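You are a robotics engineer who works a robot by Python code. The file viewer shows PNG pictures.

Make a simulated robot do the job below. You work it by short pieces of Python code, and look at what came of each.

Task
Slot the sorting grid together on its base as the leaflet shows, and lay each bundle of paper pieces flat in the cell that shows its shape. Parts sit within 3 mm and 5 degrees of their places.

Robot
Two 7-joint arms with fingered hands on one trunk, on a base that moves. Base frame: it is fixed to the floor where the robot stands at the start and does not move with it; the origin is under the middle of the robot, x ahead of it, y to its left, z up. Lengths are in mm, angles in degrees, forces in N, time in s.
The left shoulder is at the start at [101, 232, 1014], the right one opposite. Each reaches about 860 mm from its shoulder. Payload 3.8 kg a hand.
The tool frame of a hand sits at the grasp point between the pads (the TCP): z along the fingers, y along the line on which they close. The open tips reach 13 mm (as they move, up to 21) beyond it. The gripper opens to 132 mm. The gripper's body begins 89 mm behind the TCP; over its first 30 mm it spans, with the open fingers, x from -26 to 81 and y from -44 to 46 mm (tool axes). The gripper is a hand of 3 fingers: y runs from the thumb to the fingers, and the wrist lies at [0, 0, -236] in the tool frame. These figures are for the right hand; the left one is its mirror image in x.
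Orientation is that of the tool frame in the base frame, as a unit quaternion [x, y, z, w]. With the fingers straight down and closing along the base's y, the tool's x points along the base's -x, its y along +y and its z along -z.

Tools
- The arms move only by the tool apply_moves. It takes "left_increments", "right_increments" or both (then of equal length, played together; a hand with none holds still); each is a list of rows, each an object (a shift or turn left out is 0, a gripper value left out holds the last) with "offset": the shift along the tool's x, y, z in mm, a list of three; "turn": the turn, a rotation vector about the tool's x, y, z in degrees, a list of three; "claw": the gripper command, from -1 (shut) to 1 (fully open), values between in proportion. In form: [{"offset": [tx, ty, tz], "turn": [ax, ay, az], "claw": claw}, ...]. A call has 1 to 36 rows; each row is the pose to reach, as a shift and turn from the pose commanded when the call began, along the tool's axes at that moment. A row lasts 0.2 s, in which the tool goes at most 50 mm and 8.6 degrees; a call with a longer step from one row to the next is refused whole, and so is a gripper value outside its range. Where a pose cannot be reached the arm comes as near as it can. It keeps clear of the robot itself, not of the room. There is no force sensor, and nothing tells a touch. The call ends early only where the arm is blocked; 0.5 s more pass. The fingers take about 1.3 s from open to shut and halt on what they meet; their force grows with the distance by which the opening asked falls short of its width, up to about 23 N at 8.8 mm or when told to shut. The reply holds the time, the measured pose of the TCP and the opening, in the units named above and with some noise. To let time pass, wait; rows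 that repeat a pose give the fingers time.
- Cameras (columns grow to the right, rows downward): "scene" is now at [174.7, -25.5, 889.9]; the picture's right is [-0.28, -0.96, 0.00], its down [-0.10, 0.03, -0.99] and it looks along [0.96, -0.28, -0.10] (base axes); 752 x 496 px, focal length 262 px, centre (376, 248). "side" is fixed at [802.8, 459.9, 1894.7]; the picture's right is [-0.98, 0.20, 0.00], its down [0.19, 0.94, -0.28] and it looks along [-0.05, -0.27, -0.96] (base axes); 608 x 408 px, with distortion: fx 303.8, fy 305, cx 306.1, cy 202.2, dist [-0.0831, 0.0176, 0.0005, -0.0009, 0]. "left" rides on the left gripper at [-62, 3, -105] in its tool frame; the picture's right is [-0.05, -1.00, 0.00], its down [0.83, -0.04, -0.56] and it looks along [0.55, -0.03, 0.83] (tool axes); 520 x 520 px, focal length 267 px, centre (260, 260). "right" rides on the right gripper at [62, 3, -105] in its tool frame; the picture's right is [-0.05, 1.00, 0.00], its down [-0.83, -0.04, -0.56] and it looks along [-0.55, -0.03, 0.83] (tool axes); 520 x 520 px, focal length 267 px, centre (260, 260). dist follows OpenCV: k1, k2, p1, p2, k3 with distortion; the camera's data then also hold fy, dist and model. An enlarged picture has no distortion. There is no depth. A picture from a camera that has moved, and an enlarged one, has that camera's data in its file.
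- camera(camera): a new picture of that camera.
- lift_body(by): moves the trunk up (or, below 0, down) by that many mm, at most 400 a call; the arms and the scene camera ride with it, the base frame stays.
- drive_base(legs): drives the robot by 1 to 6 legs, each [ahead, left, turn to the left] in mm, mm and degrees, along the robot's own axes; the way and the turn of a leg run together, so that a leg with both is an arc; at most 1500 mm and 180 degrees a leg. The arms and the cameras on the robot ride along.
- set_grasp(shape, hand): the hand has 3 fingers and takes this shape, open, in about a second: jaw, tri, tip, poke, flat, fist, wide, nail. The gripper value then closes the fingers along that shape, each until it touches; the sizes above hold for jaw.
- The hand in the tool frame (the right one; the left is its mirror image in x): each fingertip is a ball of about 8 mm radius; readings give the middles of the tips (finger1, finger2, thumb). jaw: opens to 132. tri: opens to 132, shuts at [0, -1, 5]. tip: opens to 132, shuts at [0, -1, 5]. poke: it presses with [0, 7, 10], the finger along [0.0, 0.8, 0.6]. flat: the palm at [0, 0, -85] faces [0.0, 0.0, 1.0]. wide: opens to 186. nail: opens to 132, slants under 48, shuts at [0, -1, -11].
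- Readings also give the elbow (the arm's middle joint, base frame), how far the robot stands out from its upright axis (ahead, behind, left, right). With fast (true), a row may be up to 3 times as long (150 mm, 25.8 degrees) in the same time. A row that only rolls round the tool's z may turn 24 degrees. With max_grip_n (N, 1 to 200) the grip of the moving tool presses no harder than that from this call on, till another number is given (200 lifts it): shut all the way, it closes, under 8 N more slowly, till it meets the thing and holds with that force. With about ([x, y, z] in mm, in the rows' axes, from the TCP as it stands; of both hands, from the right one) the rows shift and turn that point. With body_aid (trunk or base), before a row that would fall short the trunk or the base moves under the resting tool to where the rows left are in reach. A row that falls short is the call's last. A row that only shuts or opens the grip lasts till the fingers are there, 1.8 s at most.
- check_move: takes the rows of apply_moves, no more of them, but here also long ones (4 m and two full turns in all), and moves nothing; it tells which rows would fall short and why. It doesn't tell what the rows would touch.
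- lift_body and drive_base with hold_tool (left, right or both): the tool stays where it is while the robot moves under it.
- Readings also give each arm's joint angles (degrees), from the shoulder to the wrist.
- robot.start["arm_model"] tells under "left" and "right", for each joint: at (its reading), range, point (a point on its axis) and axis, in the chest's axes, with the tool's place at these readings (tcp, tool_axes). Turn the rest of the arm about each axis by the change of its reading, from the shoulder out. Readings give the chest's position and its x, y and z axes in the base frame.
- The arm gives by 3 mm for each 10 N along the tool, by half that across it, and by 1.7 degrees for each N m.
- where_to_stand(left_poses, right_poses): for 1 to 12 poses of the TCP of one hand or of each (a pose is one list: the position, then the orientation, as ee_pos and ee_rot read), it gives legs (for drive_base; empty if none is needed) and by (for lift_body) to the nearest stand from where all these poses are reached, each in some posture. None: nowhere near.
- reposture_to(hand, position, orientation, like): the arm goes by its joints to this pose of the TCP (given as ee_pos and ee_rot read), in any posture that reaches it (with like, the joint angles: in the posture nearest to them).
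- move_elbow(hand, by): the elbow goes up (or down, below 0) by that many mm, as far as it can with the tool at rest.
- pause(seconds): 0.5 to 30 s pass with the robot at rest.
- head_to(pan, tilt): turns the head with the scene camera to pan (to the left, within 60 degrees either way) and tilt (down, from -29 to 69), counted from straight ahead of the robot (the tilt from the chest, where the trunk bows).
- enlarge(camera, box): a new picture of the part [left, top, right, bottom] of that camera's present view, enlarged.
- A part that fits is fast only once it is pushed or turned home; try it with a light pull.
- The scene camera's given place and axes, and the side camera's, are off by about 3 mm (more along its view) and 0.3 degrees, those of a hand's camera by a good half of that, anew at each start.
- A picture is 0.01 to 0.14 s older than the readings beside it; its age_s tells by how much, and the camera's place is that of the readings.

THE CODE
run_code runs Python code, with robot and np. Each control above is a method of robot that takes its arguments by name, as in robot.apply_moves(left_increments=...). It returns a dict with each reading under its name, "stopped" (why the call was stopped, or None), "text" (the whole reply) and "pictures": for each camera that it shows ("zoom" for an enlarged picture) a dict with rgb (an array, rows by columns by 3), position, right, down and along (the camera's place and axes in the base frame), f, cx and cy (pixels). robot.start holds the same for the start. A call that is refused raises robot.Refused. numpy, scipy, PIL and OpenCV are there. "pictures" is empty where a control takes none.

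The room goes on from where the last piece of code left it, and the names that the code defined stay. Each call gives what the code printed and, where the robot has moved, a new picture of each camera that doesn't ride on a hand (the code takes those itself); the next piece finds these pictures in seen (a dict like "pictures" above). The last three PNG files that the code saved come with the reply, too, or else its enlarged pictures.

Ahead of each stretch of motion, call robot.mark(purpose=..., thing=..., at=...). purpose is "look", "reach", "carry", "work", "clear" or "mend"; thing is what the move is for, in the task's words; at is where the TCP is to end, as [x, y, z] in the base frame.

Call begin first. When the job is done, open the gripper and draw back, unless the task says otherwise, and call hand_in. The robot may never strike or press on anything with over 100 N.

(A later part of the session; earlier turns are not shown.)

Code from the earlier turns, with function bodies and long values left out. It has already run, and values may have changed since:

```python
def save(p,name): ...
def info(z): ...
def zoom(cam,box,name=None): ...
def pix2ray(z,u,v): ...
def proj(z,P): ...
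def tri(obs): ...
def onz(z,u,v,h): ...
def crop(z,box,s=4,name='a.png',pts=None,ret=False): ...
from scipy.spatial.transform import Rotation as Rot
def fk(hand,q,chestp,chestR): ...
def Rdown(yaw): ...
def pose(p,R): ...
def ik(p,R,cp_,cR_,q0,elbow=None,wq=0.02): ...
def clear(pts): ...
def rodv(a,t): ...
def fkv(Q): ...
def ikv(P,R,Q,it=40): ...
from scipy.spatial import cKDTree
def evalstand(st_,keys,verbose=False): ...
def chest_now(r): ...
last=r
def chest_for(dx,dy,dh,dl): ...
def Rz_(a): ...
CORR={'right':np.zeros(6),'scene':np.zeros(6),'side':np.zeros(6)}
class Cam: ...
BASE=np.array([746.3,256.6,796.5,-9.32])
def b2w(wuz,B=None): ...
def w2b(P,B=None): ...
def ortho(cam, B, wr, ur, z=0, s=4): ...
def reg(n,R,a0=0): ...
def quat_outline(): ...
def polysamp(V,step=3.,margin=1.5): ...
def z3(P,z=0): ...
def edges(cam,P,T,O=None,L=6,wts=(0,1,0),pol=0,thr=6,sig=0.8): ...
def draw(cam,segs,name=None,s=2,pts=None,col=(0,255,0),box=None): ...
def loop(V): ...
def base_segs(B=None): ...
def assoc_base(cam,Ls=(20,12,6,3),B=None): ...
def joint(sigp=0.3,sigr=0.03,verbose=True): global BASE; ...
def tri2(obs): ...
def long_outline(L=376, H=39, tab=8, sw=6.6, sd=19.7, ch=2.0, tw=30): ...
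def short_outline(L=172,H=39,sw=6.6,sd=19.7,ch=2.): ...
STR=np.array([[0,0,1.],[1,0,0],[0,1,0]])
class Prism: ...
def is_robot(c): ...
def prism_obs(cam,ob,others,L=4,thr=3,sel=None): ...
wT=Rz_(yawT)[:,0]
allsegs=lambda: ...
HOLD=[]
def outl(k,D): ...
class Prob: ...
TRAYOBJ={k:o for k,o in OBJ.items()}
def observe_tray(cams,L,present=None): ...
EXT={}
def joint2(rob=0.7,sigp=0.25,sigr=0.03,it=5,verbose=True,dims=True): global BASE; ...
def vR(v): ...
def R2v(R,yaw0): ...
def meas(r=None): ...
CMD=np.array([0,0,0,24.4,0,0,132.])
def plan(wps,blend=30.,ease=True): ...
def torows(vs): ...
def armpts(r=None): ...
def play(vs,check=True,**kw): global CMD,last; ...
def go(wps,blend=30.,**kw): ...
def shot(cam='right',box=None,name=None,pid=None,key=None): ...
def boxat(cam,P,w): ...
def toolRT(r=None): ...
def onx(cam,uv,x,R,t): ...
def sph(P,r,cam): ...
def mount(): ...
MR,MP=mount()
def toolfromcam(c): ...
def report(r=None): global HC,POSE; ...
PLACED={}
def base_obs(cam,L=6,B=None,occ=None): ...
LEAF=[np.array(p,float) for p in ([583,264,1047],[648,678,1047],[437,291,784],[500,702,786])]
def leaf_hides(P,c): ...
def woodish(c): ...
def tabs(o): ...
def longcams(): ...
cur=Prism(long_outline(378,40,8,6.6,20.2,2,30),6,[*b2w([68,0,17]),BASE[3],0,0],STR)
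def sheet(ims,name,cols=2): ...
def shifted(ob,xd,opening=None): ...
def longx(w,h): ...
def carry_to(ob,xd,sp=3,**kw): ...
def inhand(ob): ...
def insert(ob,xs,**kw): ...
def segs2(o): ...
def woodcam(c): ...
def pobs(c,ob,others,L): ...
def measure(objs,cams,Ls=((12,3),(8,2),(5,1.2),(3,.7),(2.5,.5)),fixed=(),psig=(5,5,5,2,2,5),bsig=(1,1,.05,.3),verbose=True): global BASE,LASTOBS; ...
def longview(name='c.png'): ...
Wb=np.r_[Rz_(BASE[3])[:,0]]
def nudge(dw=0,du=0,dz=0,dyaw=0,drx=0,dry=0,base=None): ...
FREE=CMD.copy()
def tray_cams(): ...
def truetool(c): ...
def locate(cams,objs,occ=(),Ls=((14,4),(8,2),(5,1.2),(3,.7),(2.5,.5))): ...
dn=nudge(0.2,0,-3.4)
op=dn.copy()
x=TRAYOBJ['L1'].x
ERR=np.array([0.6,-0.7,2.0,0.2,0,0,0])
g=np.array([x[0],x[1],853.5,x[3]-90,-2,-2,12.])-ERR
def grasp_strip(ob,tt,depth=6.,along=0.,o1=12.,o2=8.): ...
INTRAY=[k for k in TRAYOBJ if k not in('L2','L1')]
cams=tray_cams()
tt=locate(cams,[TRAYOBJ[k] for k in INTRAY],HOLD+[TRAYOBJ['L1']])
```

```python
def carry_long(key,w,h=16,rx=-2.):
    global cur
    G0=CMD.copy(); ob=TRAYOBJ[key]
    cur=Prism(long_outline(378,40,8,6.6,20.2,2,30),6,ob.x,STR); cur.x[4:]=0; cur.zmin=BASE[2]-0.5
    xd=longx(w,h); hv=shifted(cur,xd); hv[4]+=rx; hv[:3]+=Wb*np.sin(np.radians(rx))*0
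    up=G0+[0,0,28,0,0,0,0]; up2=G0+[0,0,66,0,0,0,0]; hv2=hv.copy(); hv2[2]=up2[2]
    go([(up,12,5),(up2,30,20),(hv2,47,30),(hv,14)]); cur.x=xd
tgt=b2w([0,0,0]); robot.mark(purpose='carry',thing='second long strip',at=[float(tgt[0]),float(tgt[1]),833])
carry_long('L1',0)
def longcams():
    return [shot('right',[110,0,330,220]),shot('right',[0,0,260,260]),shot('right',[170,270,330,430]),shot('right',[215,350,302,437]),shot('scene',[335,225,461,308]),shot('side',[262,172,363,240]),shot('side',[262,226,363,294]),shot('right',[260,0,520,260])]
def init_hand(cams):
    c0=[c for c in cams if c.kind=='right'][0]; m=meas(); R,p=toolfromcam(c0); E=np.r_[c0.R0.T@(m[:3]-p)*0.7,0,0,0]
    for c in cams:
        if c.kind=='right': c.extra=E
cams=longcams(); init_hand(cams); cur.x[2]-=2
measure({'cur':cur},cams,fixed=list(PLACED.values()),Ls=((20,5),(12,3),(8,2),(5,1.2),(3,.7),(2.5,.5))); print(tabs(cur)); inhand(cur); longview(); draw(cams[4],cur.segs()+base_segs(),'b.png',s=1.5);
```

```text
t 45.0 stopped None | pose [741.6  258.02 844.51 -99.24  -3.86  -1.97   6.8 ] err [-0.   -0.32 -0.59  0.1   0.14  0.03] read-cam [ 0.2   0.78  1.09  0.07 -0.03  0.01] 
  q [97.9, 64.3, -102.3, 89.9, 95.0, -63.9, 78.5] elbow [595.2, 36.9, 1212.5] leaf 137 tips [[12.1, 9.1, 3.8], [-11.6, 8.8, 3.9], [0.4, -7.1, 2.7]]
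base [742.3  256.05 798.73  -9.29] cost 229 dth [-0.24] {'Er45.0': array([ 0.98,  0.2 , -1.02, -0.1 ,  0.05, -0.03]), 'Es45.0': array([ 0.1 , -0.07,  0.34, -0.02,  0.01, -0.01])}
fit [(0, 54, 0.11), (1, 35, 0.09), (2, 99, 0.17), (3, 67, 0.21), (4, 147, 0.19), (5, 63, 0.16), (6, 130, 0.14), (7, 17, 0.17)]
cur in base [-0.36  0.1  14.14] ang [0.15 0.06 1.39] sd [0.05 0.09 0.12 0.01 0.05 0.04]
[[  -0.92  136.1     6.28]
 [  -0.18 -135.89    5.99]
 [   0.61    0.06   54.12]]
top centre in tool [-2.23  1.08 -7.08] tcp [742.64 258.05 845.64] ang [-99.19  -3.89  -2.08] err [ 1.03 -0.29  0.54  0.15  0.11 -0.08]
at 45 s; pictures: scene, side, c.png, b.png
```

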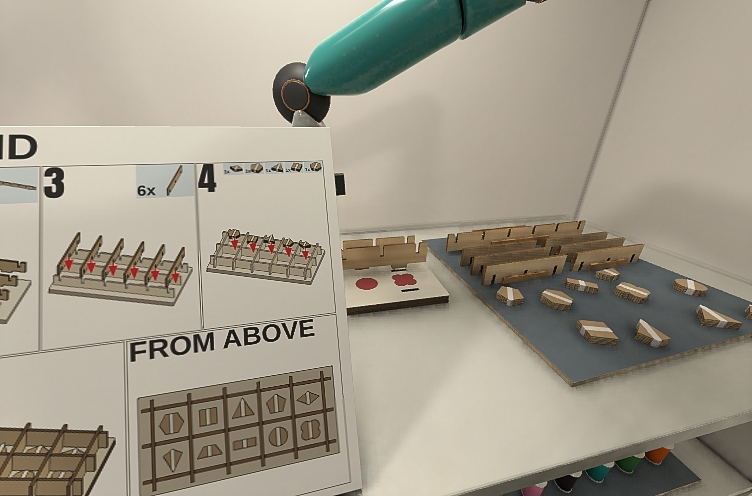

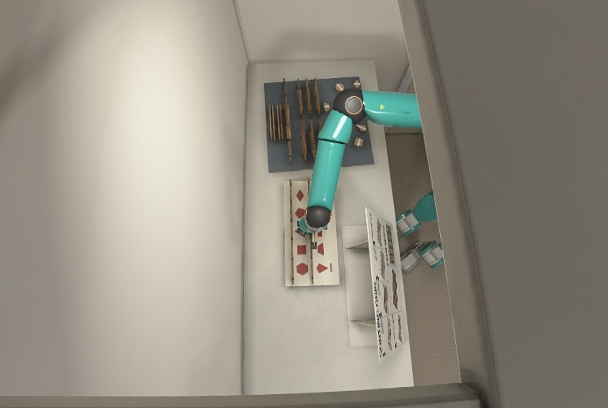

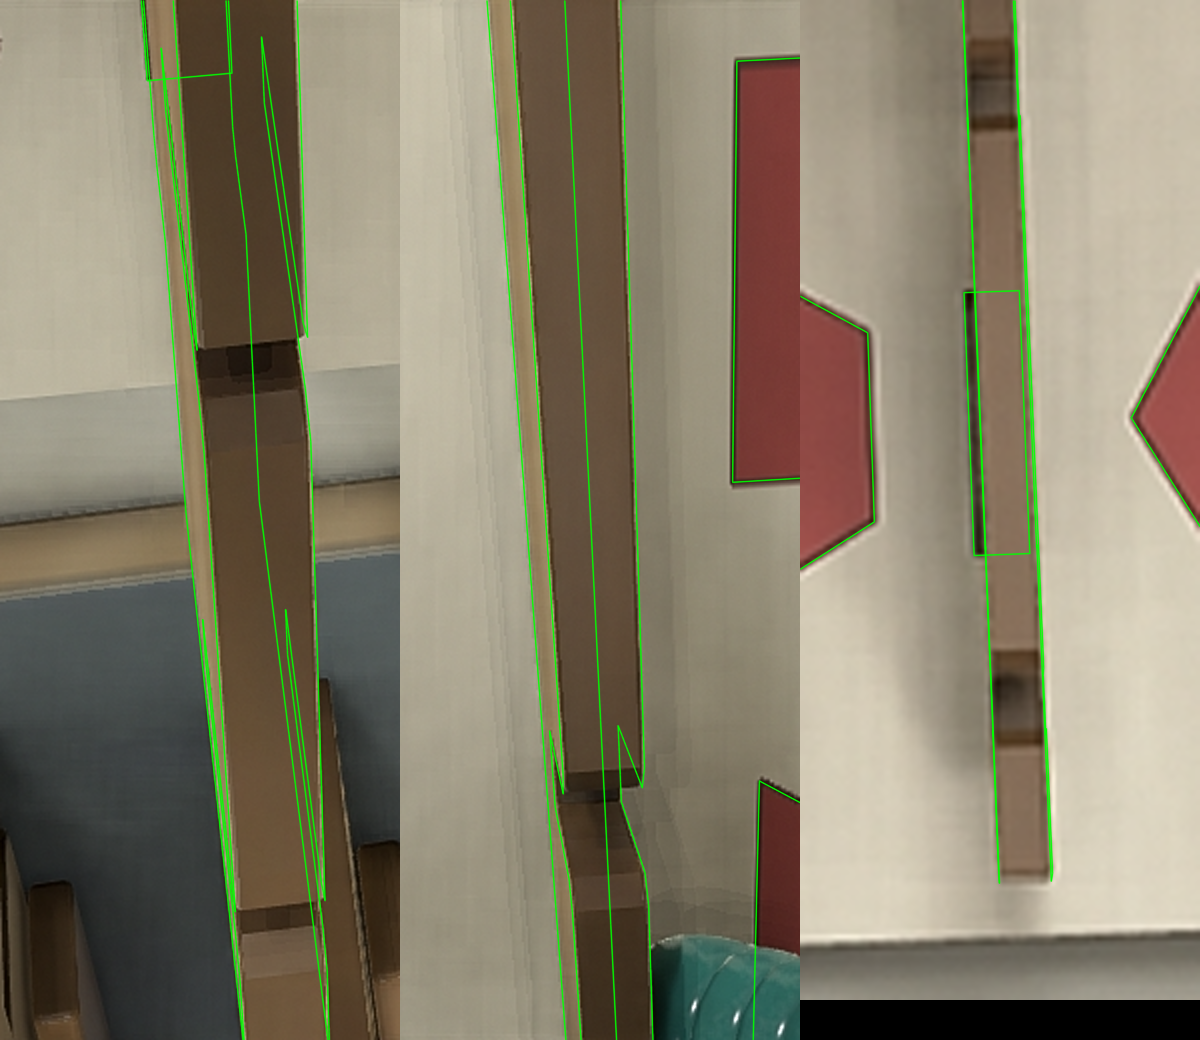

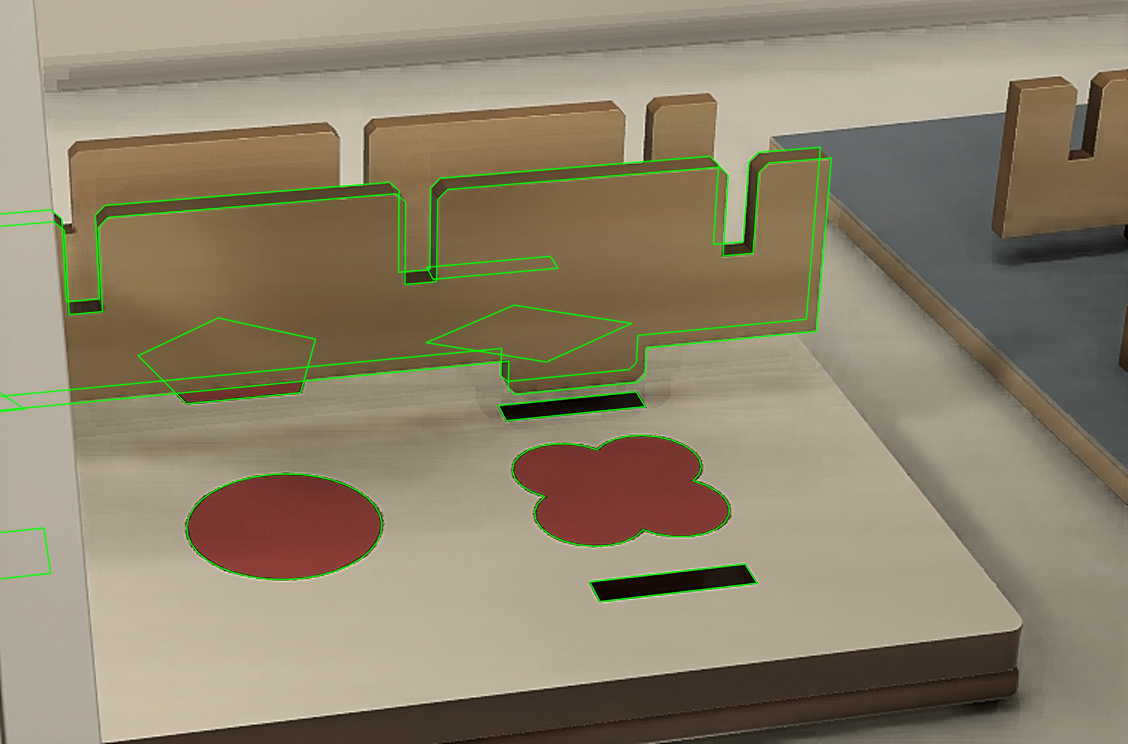

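```python
carry_to(cur,longx(0,8+1.3))
cams=longcams(); init_hand(cams); measure({'cur':cur},cams,fixed=list(PLACED.values())); print(tabs(cur)); inhand(cur); longview()
```

```text
t 45.7 stopped None | pose [740.39 258.24 841.68 -99.21  -5.17  -2.2    6.8 ] err [-0.79 -0.1   1.45  0.31  0.22 -0.14] read-cam [ 0.51  0.96 -0.38 -0.05  0.02 -0.07] 
  q [97.9, 64.1, -102.8, 91.0, 92.9, -63.2, 80.6] elbow [598.4, 35.2, 1213.3] leaf 131 tips [[12.1, 9.1, 3.8], [-11.6, 8.8, 3.9], [0.4, -7.1, 2.7]]
base [742.29 256.04 798.72  -9.3 ] cost 247 dth [-0.24] {'Er45.7': array([ 1.07, -0.87, -0.04, -0.14,  0.03,  0.01]), 'Es45.7': array([ 0.13, -0.13,  0.41, -0.02,  0.02,  0.01])}
fit [(0, 52, 0.12), (1, 35, 0.11), (2, 99, 0.19), (3, 66, 0.22), (4, 147, 0.18), (5, 90, 0.42), (6, 121, 0.27), (7, 17, 0.17)]
cur in base [-0.67  0.17 10.01] ang [ 0.16 -0.18  0.1 ] sd [0.05 0.09 0.12 0.01 0.05 0.05]
[[  -1.08  136.15    1.6 ]
 [  -0.3  -135.85    2.43]
 [  -0.6     0.3    50.01]]
top centre in tool [-2.28  1.08 -7.1 ] tcp [741.63 258.46 841.48] ang [-99.21  -5.19  -2.34] err [ 0.45  0.12  1.24  0.32  0.19 -0.29]
at 46 s; pictures: scene, side, c.png
```

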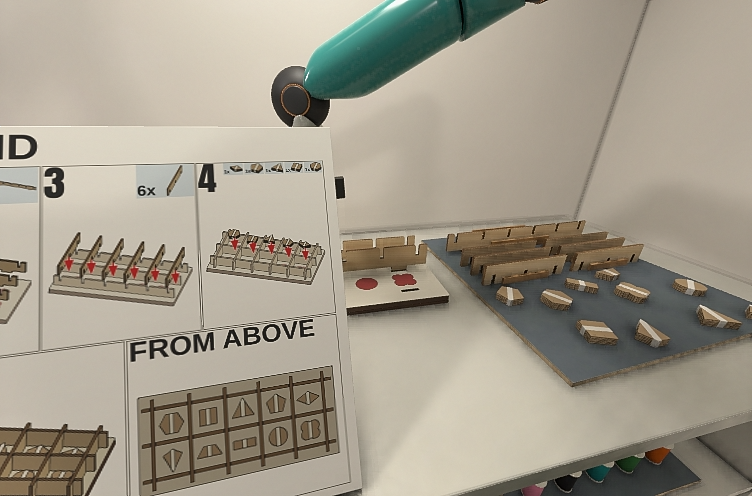

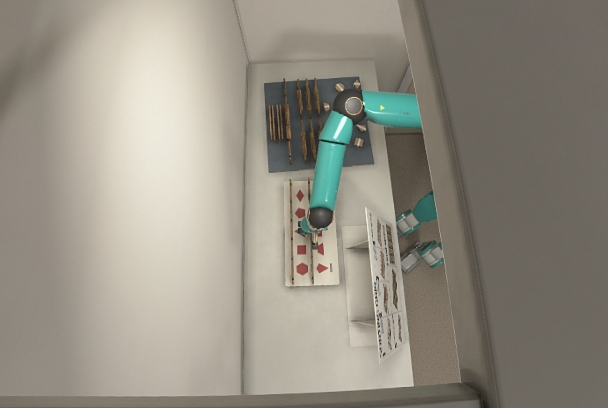

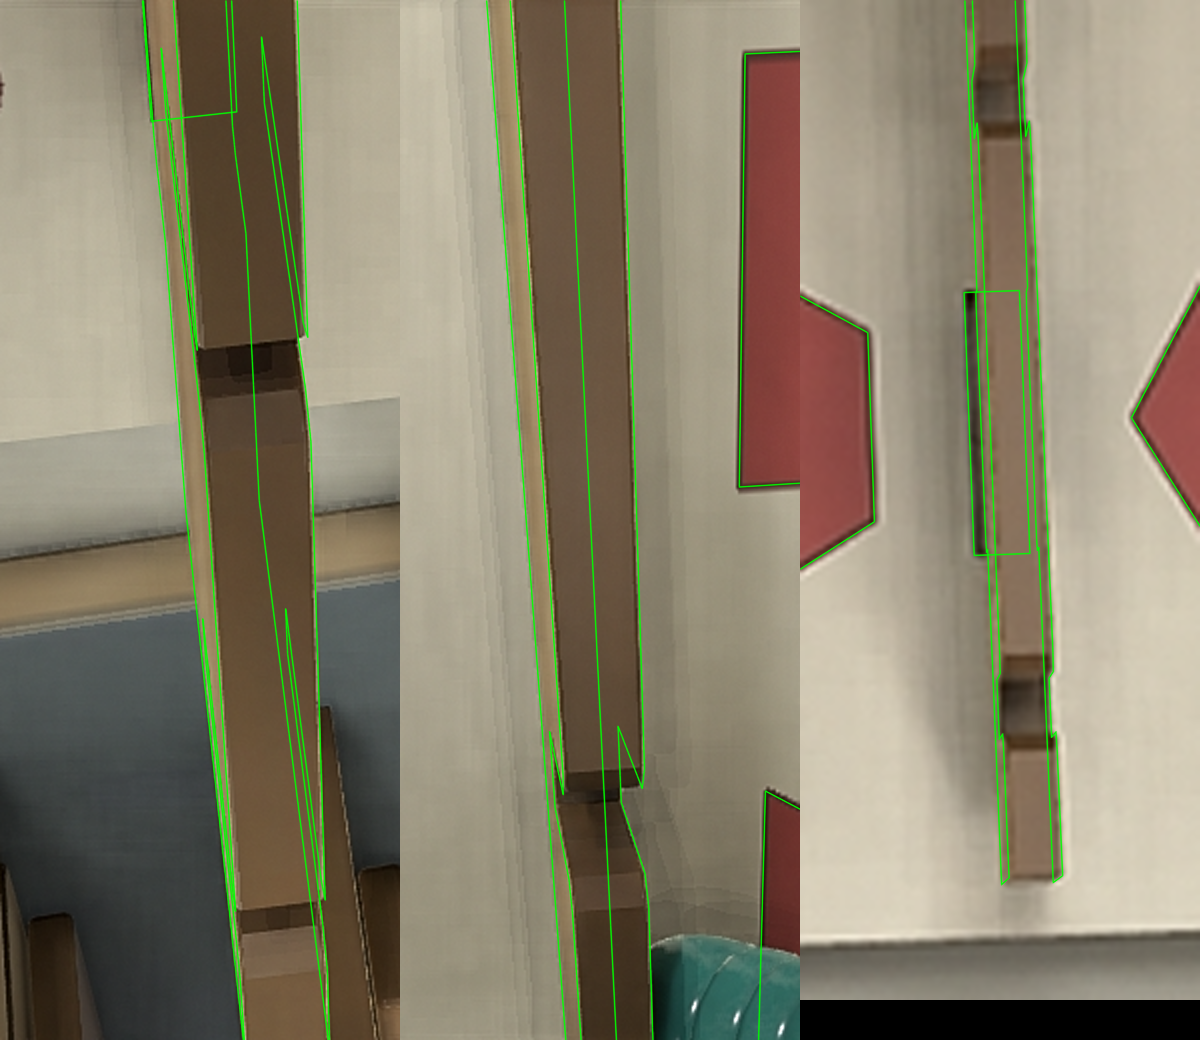

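```python
insert(cur,[longx(0,h) for h in (9.6,9.0,8.0,6.8,5.8)])
cams=longcams(); init_hand(cams); measure({'cur':cur},cams,fixed=list(PLACED.values())); print(tabs(cur)); inhand(cur); draw(cams[4],cur.segs()+base_segs(),'b.png',s=1.5);
```

```text
t 46.9 stopped None | pose [740.87 257.89 836.92 -99.78  -5.24  -1.62   6.2 ] err [-0.89 -0.09  0.89 -0.09  0.25  0.26] read-cam [ 1.23  0.51  1.48  0.04 -0.12 -0.2 ] 
  q [97.3, 64.2, -102.8, 90.9, 92.5, -62.4, 81.1] elbow [595.7, 33.3, 1209.4] leaf 130 tips [[12.1, 9.1, 3.8], [-11.6, 8.8, 3.9], [-0.2, -9.1, 2.2]]
base [742.32 256.03 798.72  -9.29] cost 261 dth [-0.23] {'Er46.9': array([ 1.37, -0.52, -0.1 , -0.22,  0.07,  0.03]), 'Es46.9': array([ 0.09, -0.05,  0.4 , -0.01,  0.01,  0.01])}
fit [(0, 53, 0.2), (1, 36, 0.17), (2, 87, 0.19), (3, 54, 0.31), (4, 136, 0.14), (5, 79, 0.38), (6, 112, 0.3), (7, 15, 0.24)]
cur in base [ 0.43 -0.04  5.53] ang [-0.19  0.63 -0.51] sd [0.06 0.09 0.12 0.01 0.05 0.05]
[[   0.95  136.04   -0.96]
 [   0.06 -135.94   -3.97]
 [   0.07   -0.48   45.53]]
top centre in tool [-2.31  0.96 -7.03] tcp [742.37 257.65 837.09] ang [-99.78  -5.31  -1.84] err [ 0.61 -0.33  1.06 -0.08  0.18  0.04]
at 47 s; pictures: scene, side, b.png
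```

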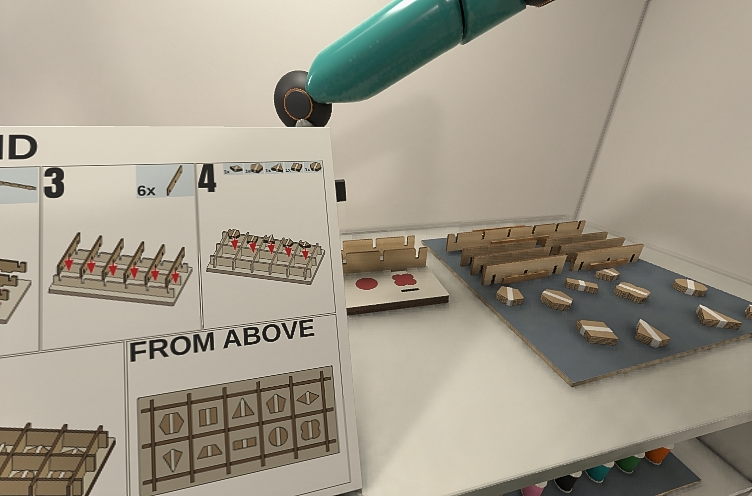

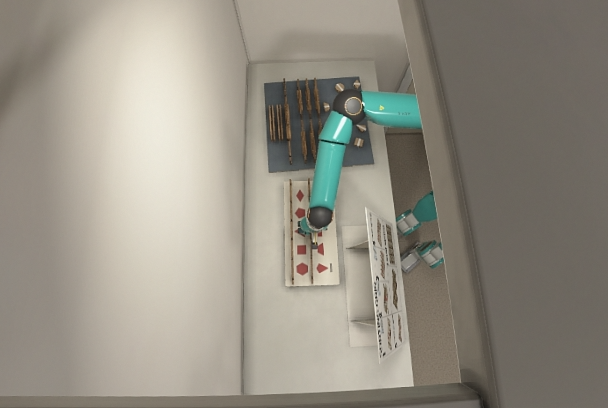

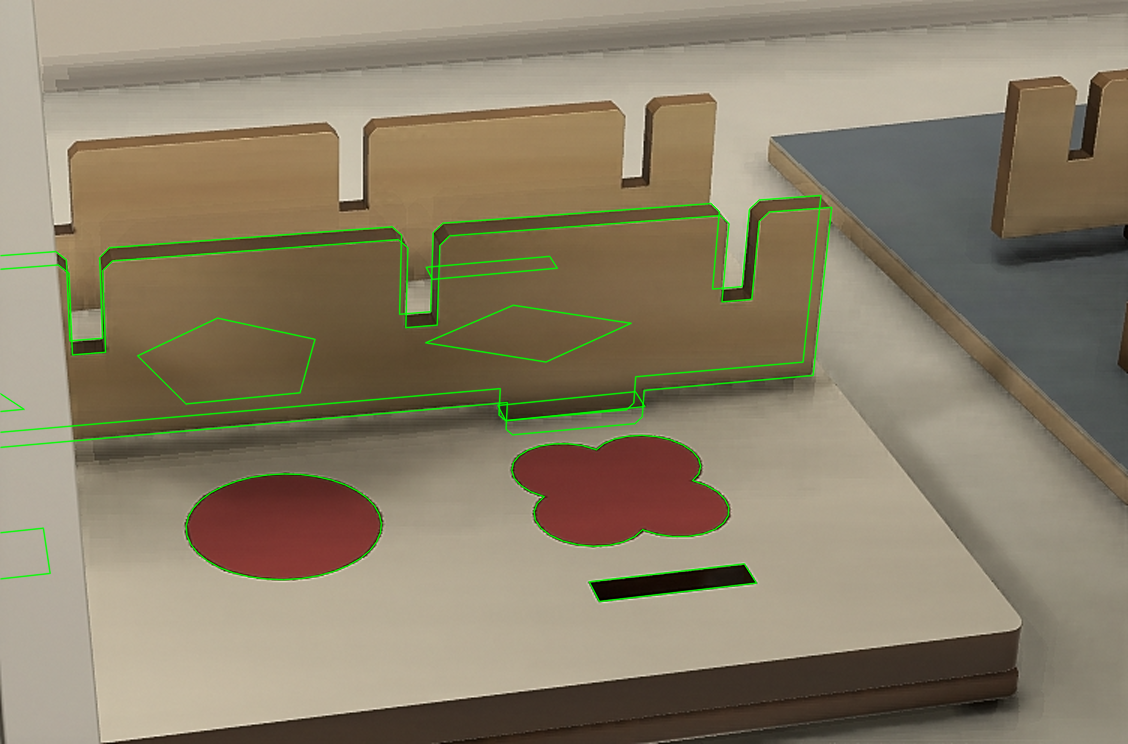

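```python
play([nudge(-0.5,0,0,0.1),nudge(-0.7,0,-0.5,0.15),nudge(-0.7,0,-1.5,0.15)])
cur.x=longx(0,4); cur.x[4]=0.5
cams=longcams(); init_hand(cams); measure({'cur':cur},cams,fixed=list(PLACED.values())); print(tabs(cur)); inhand(cur); longview()
```

```text
t 47.8 stopped None | pose [740.67 257.54 836.22 -99.76  -5.25  -1.7    6.2 ] err [-0.39 -0.55  1.69 -0.21  0.24  0.18] read-cam [ 0.33  1.96 -0.92  0.02 -0.11 -0.12] 
  q [97.2, 64.1, -102.8, 91.0, 92.4, -62.3, 81.3] elbow [598.5, 32.8, 1207.3] leaf 129 tips [[12.1, 9.1, 3.8], [-11.6, 8.8, 3.9], [-0.2, -9.1, 2.2]]
base [742.31 256.04 798.72  -9.29] cost 257 dth [-0.] {'Er47.8': array([ 0.57, -1.34,  0.21, -0.15,  0.05, -0.02]), 'Es47.8': array([0.12, 0.04, 0.42, 0.  , 0.01, 0.02])}
fit [(0, 44, 0.23), (1, 27, 0.31), (2, 85, 0.25), (3, 49, 0.26), (4, 136, 0.19), (5, 78, 0.41), (6, 116, 0.23), (7, 13, 0.13)]
cur in base [-0.23 -0.01  4.06] ang [-0.03  0.24 -1.02] sd [0.06 0.09 0.13 0.01 0.05 0.06]
[[  -0.01  136.02   -3.38]
 [  -0.17 -135.97   -4.5 ]
 [  -0.95   -0.17   44.05]]
top centre in tool [-2.27  0.8  -7.15] tcp [741.55 258.06 835.51] ang [-99.72  -5.27  -1.86] err [ 0.48 -0.03  0.98 -0.17  0.22  0.02]
at 48 s; pictures: scene, side, c.png
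```

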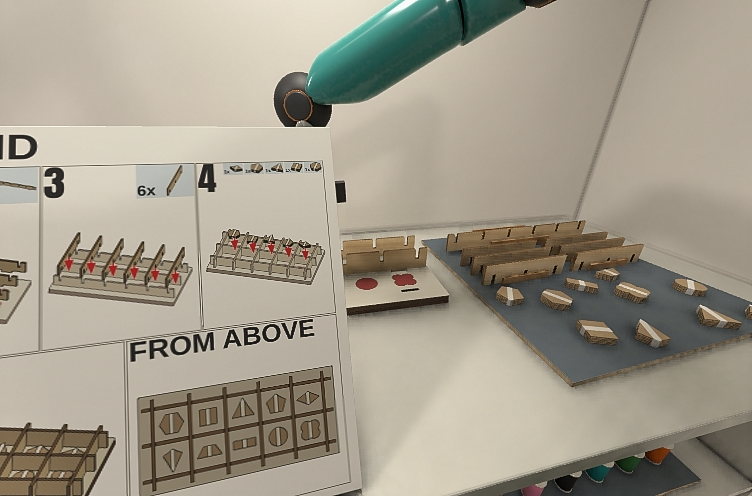

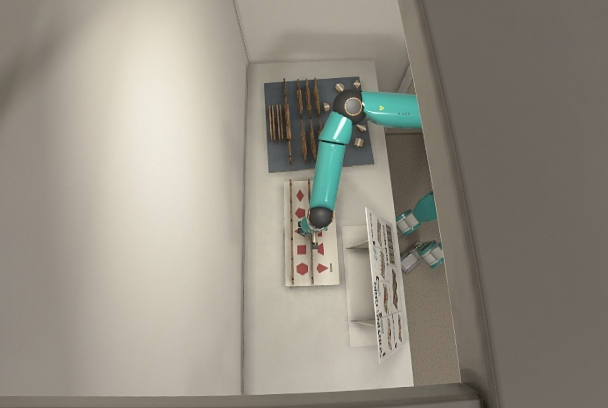

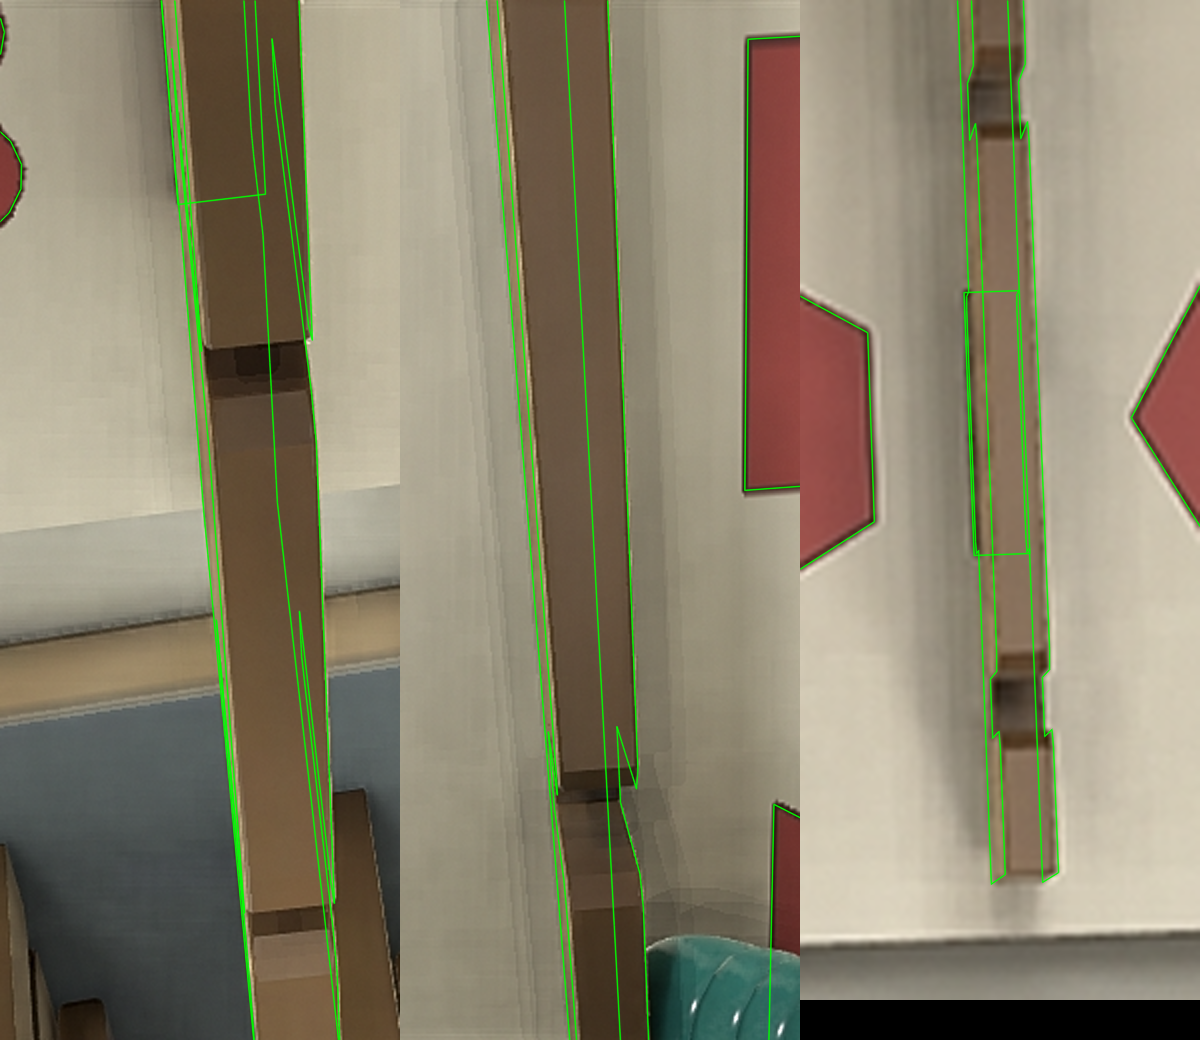

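```python
def seat(dz,dw=0.,du=0.,press=2.5,opening=15):
    a=nudge(dw*.5,du*.5,-dz*.45); b=nudge(dw,du,-dz*.9); c=nudge(dw,du,-dz-press*.6); d=nudge(dw,du,-dz-press); e=nudge(dw,du,-dz-0.7); f=e.copy(); f[6]=opening
    return play([a,b,c,d,d,e,f])
robot.mark(purpose='work',thing='second long strip, pressed home',at=[742,258,831])
seat(4.1,0.6)
cur.x=longx(0,0); cams=longcams(); init_hand(cams); measure({'cur':cur},cams,fixed=list(PLACED.values()),verbose=False); print(tabs(cur),cur.x[3:]); PLACED['Lmid']=cur
if abs(w2b(cur.x[:3])[2])<0.7:
    x=TRAYOBJ['L0'].x; ERR=np.array([0.9,-1.2,3.0,0.1,0,0,0])
    g=np.array([x[0],x[1],853.5,x[3]-90,-4.5,-2,12.])-ERR; g[:3]+=0.2*wT
    robot.mark(purpose='reach',thing='third long strip',at=[float(x[0]),float(x[1]),831])
    go([(nudge(0,0,50),20,22),(g+[0,0,30,0,0,0,0],47,22),(g,14)])
    INTRAY=[k for k in TRAYOBJ if k not in ('L2','L1')]
    cams=tray_cams(); tt=locate(cams,[TRAYOBJ[k] for k in INTRAY],HOLD)
    draw(cams[0],sum([segs2(TRAYOBJ[k]) for k in ('L0','Sl2')],[]),'a.png',s=1.5);
```

```text
t 50.2 stopped None | pose [740.64 256.76 832.5  -99.71  -5.31  -1.68  15.5 ] err [-1.02 -1.24  2.77 -0.16  0.18  0.2 ] read-cam [ 1.06  0.14 -1.9  -0.03 -0.05 -0.14] 
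  q [96.6, 64.0, -102.8, 91.0, 92.0, -61.9, 81.4] elbow [598.1, 36.4, 1207.2] leaf 127 tips [[11.5, 14.4, 4.8], [-12.4, 14.8, 5.3], [0.0, -14.7, 4.8]]
[[  -0.14  135.47   -8.38]
 [  -0.48 -136.52   -8.07]
 [  -0.11   -0.47   39.77]] [-9.37 -0.07  0.23]
t 53.8 stopped None | pose [ 742.21 -203.43  852.22  -96.44   -4.73   -1.93   12.6 ] err [-0.72 -1.15  1.72 -0.08 -0.23  0.07] read-cam [ 0.59  1.83 -1.12  0.03 -0.09 -0.08] 
  q [86.0, 104.0, -116.3, 71.2, 122.2, -51.5, 3.5] elbow [471.7, -147.0, 1238.0] leaf 362 tips [[11.8, 14.2, 4.7], [-11.6, 14.5, 5.6], [0.0, -14.7, 4.8]]
located 640 pts; tcp [ 742.8  -203.36  852.11  -96.48   -4.85   -1.92] err [-0.14 -1.07  1.61 -0.12 -0.35  0.08] vs reading [-0.   -1.76  1.01] sd [0.08 0.12 0.08]
at 54 s; pictures: scene, side, a.png
```

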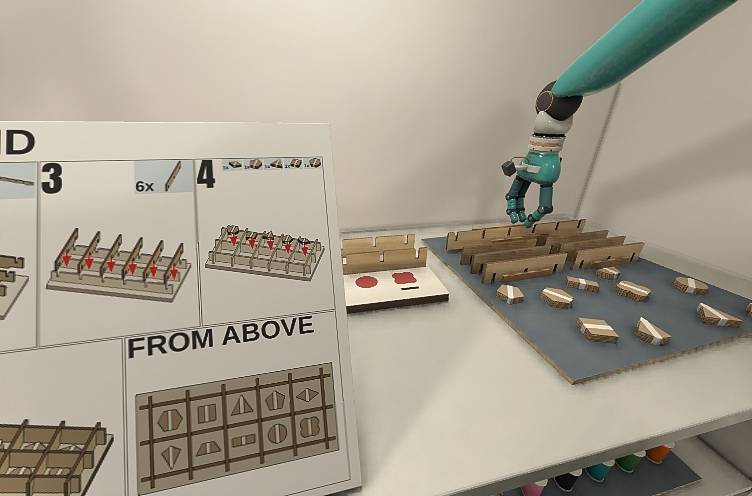

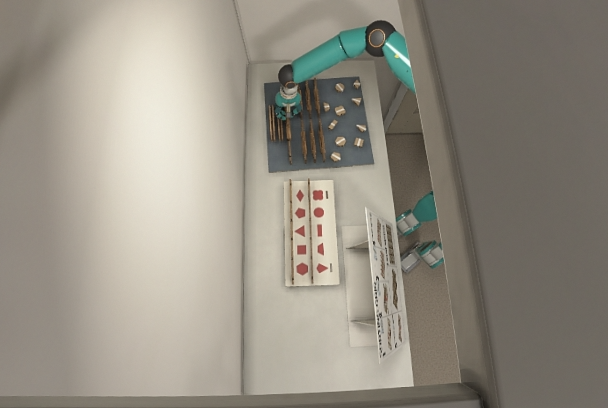

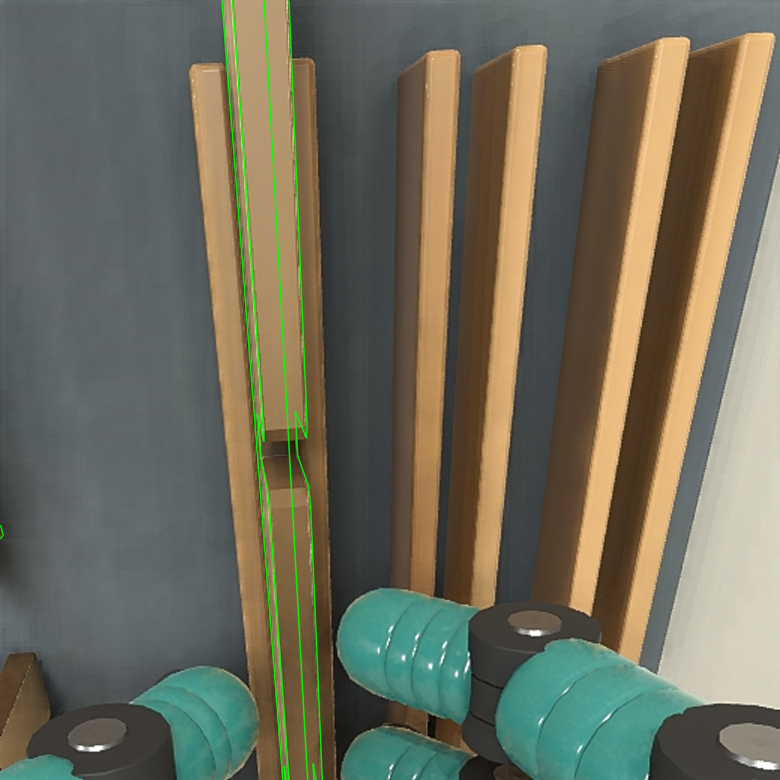

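```python
c1=shot('scene',[270,90,396,173],'a.png'); c2=shot('side',[330,185,431,253],'b.png')
grasp_strip(TRAYOBJ['L0'],tt,depth=7,o2=12)
INTRAY=[k for k in TRAYOBJ if k[0]!='L']
cams=tray_cams(); save(HC.z,'c.png')
```

```text
t 56.0 stopped None | pose [ 743.67 -202.51  831.52  -95.96   -4.8    -2.01    2.5 ] err [-0.27 -0.11  3.27  0.19 -0.3  -0.01] read-cam [ 0.93  1.51 -2.52  0.03 -0.09  0.07] 
  q [82.6, 101.4, -116.6, 69.5, 125.3, -48.3, 1.6] elbow [480.4, -140.8, 1228.1] leaf 360 tips [[11.7, 7.3, 5.4], [-12.2, 6.8, 4.5], [0.2, -9.2, 2.7]]
at 56 s; pictures: scene, side, a.png, b.png, c.png
```

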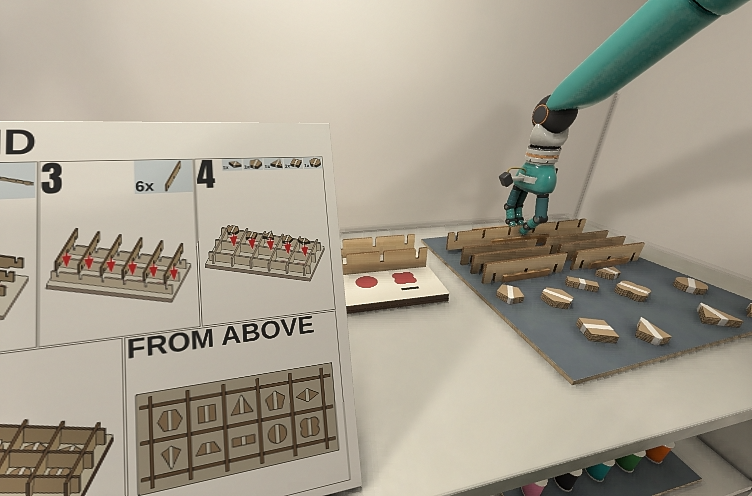

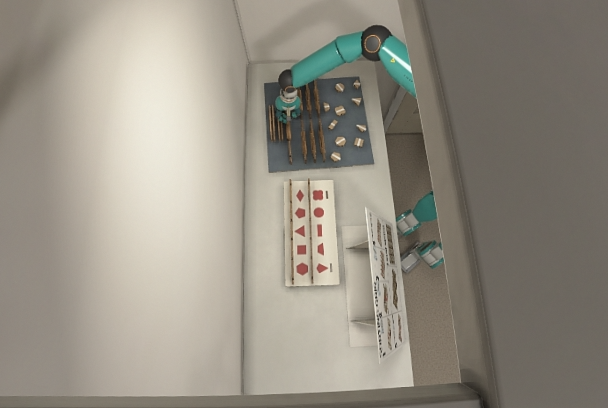

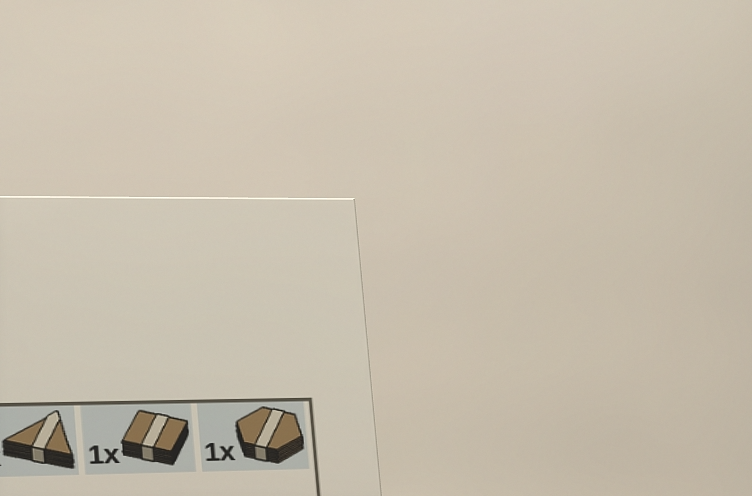

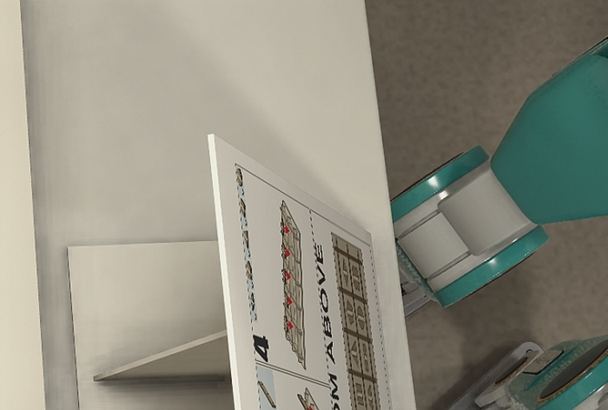

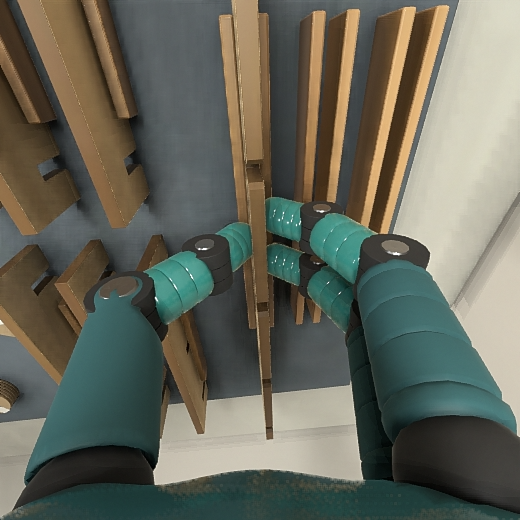

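```python
P,e=tri2([(c1,354,199),(c2,212,134)]); print('leaflet corner',P,e)
d=P-LEAF[0]; print(d)
leafpts=np.array([(LEAF[0]+d)*(1-a)*(1-b)+(LEAF[1]+d)*a*(1-b)+LEAF[2]*(1-a)*b+LEAF[3]*a*b for a in np.linspace(0,1,60) for b in np.linspace(0,1,40)]); lt=cKDTree(leafpts)
def predict(v,q0=None):
    cpN,cRN=chest_now(last); q,e,pts=ik(v[:3],vR(v),cpN,cRN,np.array(q0 if q0 is not None else last['right_joint angles'],float))
    ch=[pts[1],pts[3],pts[5],v[:3]-vR(v)[:,2]*90]
    cl=[lt.query(np.linspace(ch[i],ch[i+1],30))[0].min().round(0) for i in range(3)]
    print('q',q.round(0),'e',round(e,1),'elbow',pts[3].round(0),'wrist',pts[5].round(0),'clear upper/fore/hand',cl); return q
predict(np.r_[b2w([-68,0,32]),-99.3,-5,-2],[97,66,-102,105,90,-60,90]);
```

```text
leaflet corner [ 583.42  265.95 1046.11] [0.16 0.16]
[ 0.42  1.95 -0.89]
q [  98.   67. -104.  106.   86.  -62.   95.] e 0.0 elbow [ 595.   26. 1213.] wrist [ 656.  279. 1066.] clear upper/fore/hand [np.float64(277.0), np.float64(73.0), np.float64(71.0)]
at 56 s; pictures: none, as the robot has not moved
```

```python
tgt=b2w([-68,0,0]); robot.mark(purpose='carry',thing='third long strip',at=[float(tgt[0]),float(tgt[1]),832])
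carry_long('L0',-68,h=17,rx=-0.3)
cams=longcams(); init_hand(cams); cur.x[2]-=3
measure({'cur':cur},cams,fixed=list(PLACED.values()),Ls=((20,5),(12,3),(8,2),(5,1.2),(3,.7),(2.5,.5))); print(tabs(cur)); inhand(cur); longview(); draw(cams[4],cur.segs()+base_segs(),'b.png',s=1.5);
```

```text
t 59.8 stopped None | pose [673.38 267.38 848.59 -98.87  -4.61  -1.91   2.3 ] err [-2.16 -0.69  1.49  0.31  0.19  0.09] read-cam [ 0.72  1.32 -0.19 -0.07 -0.02 -0.09] 
  q [97.7, 67.4, -100.6, 106.3, 87.3, -65.0, 93.4] elbow [590.8, 20.2, 1218.1] leaf 78 tips [[11.7, 7.3, 5.4], [-12.2, 6.8, 4.5], [0.2, -9.2, 2.7]]
base [742.28 256.04 798.71  -9.25] cost 164 dth [-0.25] {'Er59.8': array([ 1.24, -0.57,  0.96, -0.08, -0.02,  0.  ]), 'Es59.8': array([ 0.16, -0.11,  0.04,  0.  ,  0.01,  0.01])}
fit [(0, 54, 0.17), (1, 39, 0.19), (2, 100, 0.24), (3, 68, 0.27), (4, 151, 0.14), (5, 115, 0.22), (6, 144, 0.19), (7, 10, 0.18)]
cur in base [-70.28  -0.58  16.24] ang [0.02 0.75 1.26] sd [0.06 0.09 0.13 0.01 0.05 0.05]
[[ -70.5   135.51   10.01]
 [ -70.41 -136.47    6.47]
 [ -69.4    -1.1    56.23]]
top centre in tool [-1.18 -0.28 -7.27] tcp [674.6  266.89 847.67] ang [-98.88  -4.59  -1.99] err [-0.95 -1.18  0.57  0.3   0.21  0.01]
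at 60 s; pictures: scene, side, c.png, b.png
```

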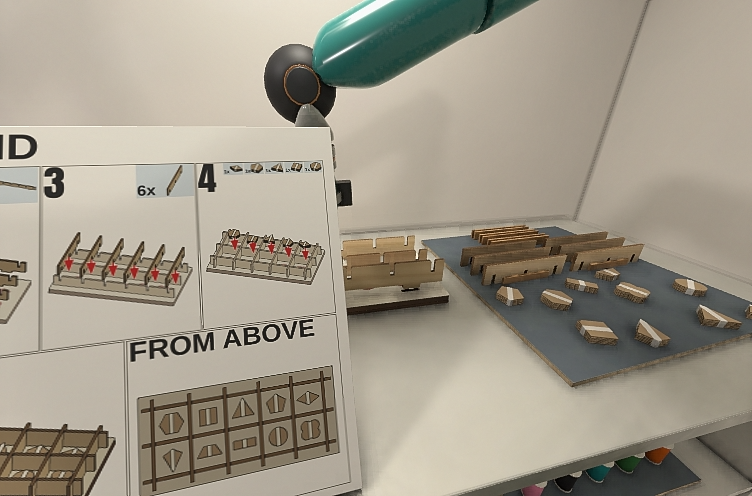

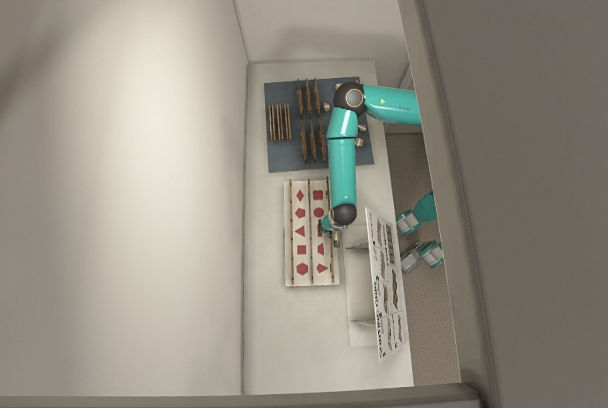

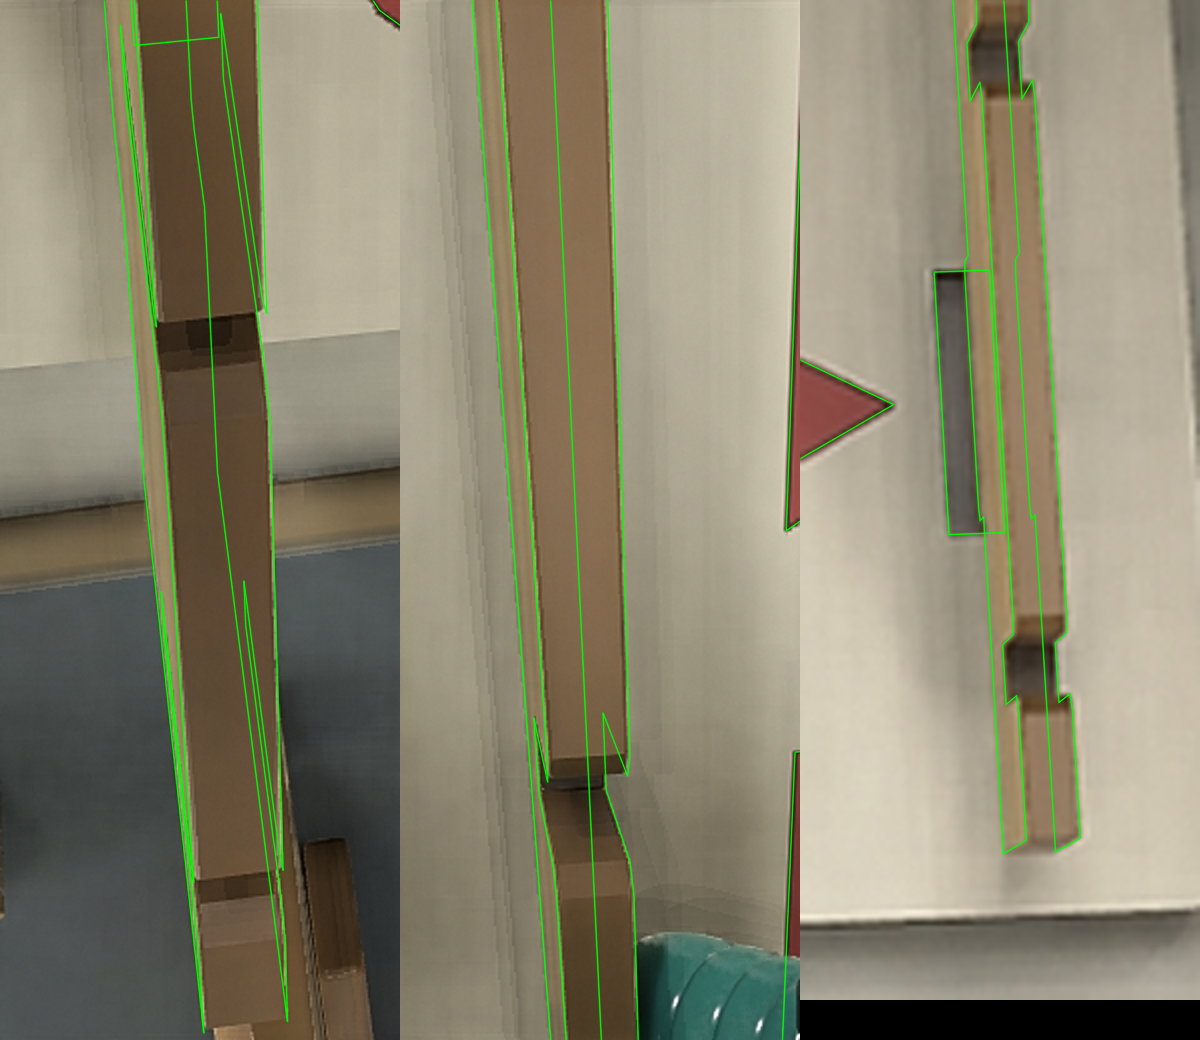

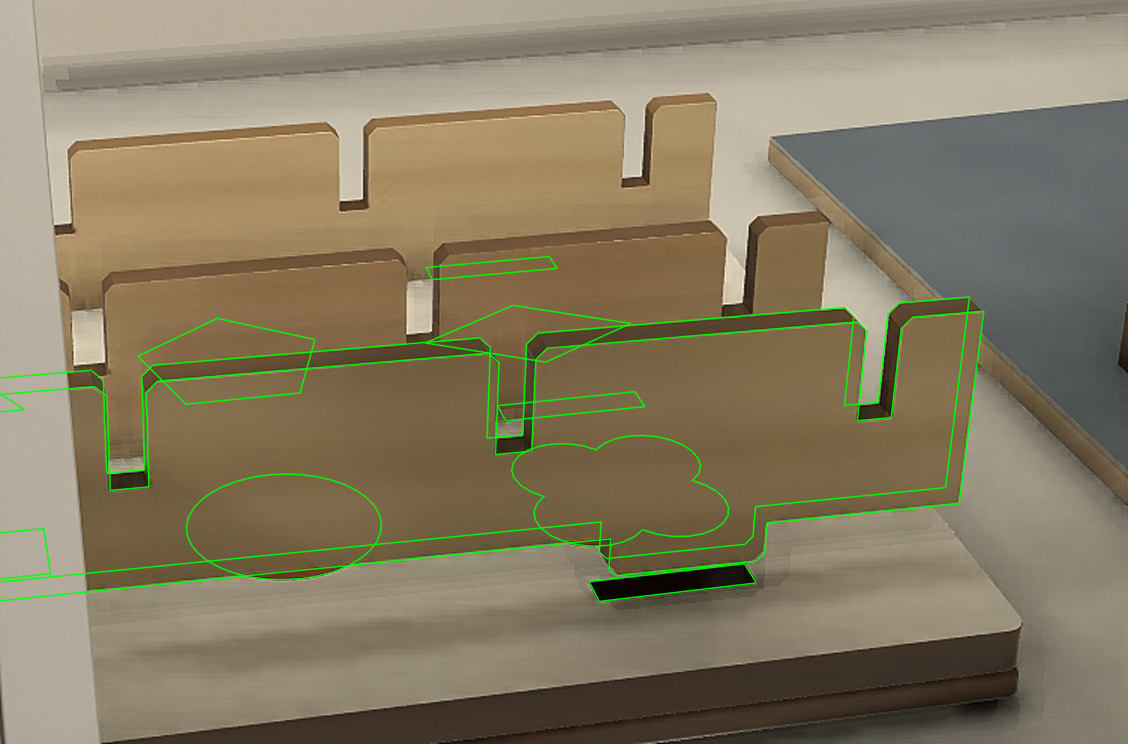

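```python
carry_to(cur,longx(-68,8+1.3))
cams=longcams(); init_hand(cams); measure({'cur':cur},cams,fixed=list(PLACED.values())); print(tabs(cur)); inhand(cur); longview()
```

```text
t 60.7 stopped None | pose [676.1  268.85 842.39 -98.99  -6.35  -2.68   2.3 ] err [-1.16  0.04  2.21  0.21 -0.3   0.07] read-cam [ 0.9   1.05 -0.89 -0.03 -0.12  0.02] 
  q [97.5, 66.0, -101.2, 106.1, 84.8, -65.3, 95.6] elbow [592.9, 27.9, 1216.8] leaf 71 tips [[11.7, 7.3, 5.4], [-12.2, 6.8, 4.5], [0.2, -9.2, 2.7]]
base [742.3  256.04 798.71  -9.24] cost 178 dth [-0.25] {'Er60.7': array([ 0.87, -1.08,  1.16, -0.15,  0.03, -0.05]), 'Es60.7': array([ 0.17, -0.04, -0.1 , -0.01,  0.01, -0.02])}
fit [(0, 53, 0.23), (1, 41, 0.22), (2, 89, 0.31), (3, 64, 0.25), (4, 151, 0.15), (5, 126, 0.27), (6, 151, 0.17), (7, 9, 0.2)]
cur in base [-67.08   1.02   9.55] ang [-0.04 -0.12 -0.45] sd [0.06 0.09 0.15 0.01 0.06 0.05]
[[ -66.93  137.01    1.27]
 [ -67.1  -134.99    1.83]
 [ -67.4     1.11   49.55]]
top centre in tool [-1.14 -0.28 -7.18] tcp [677.13 268.57 841.1 ] ang [-98.94  -6.34  -2.83] err [-0.12 -0.24  0.91  0.26 -0.28 -0.08]
at 61 s; pictures: scene, side, c.png
```

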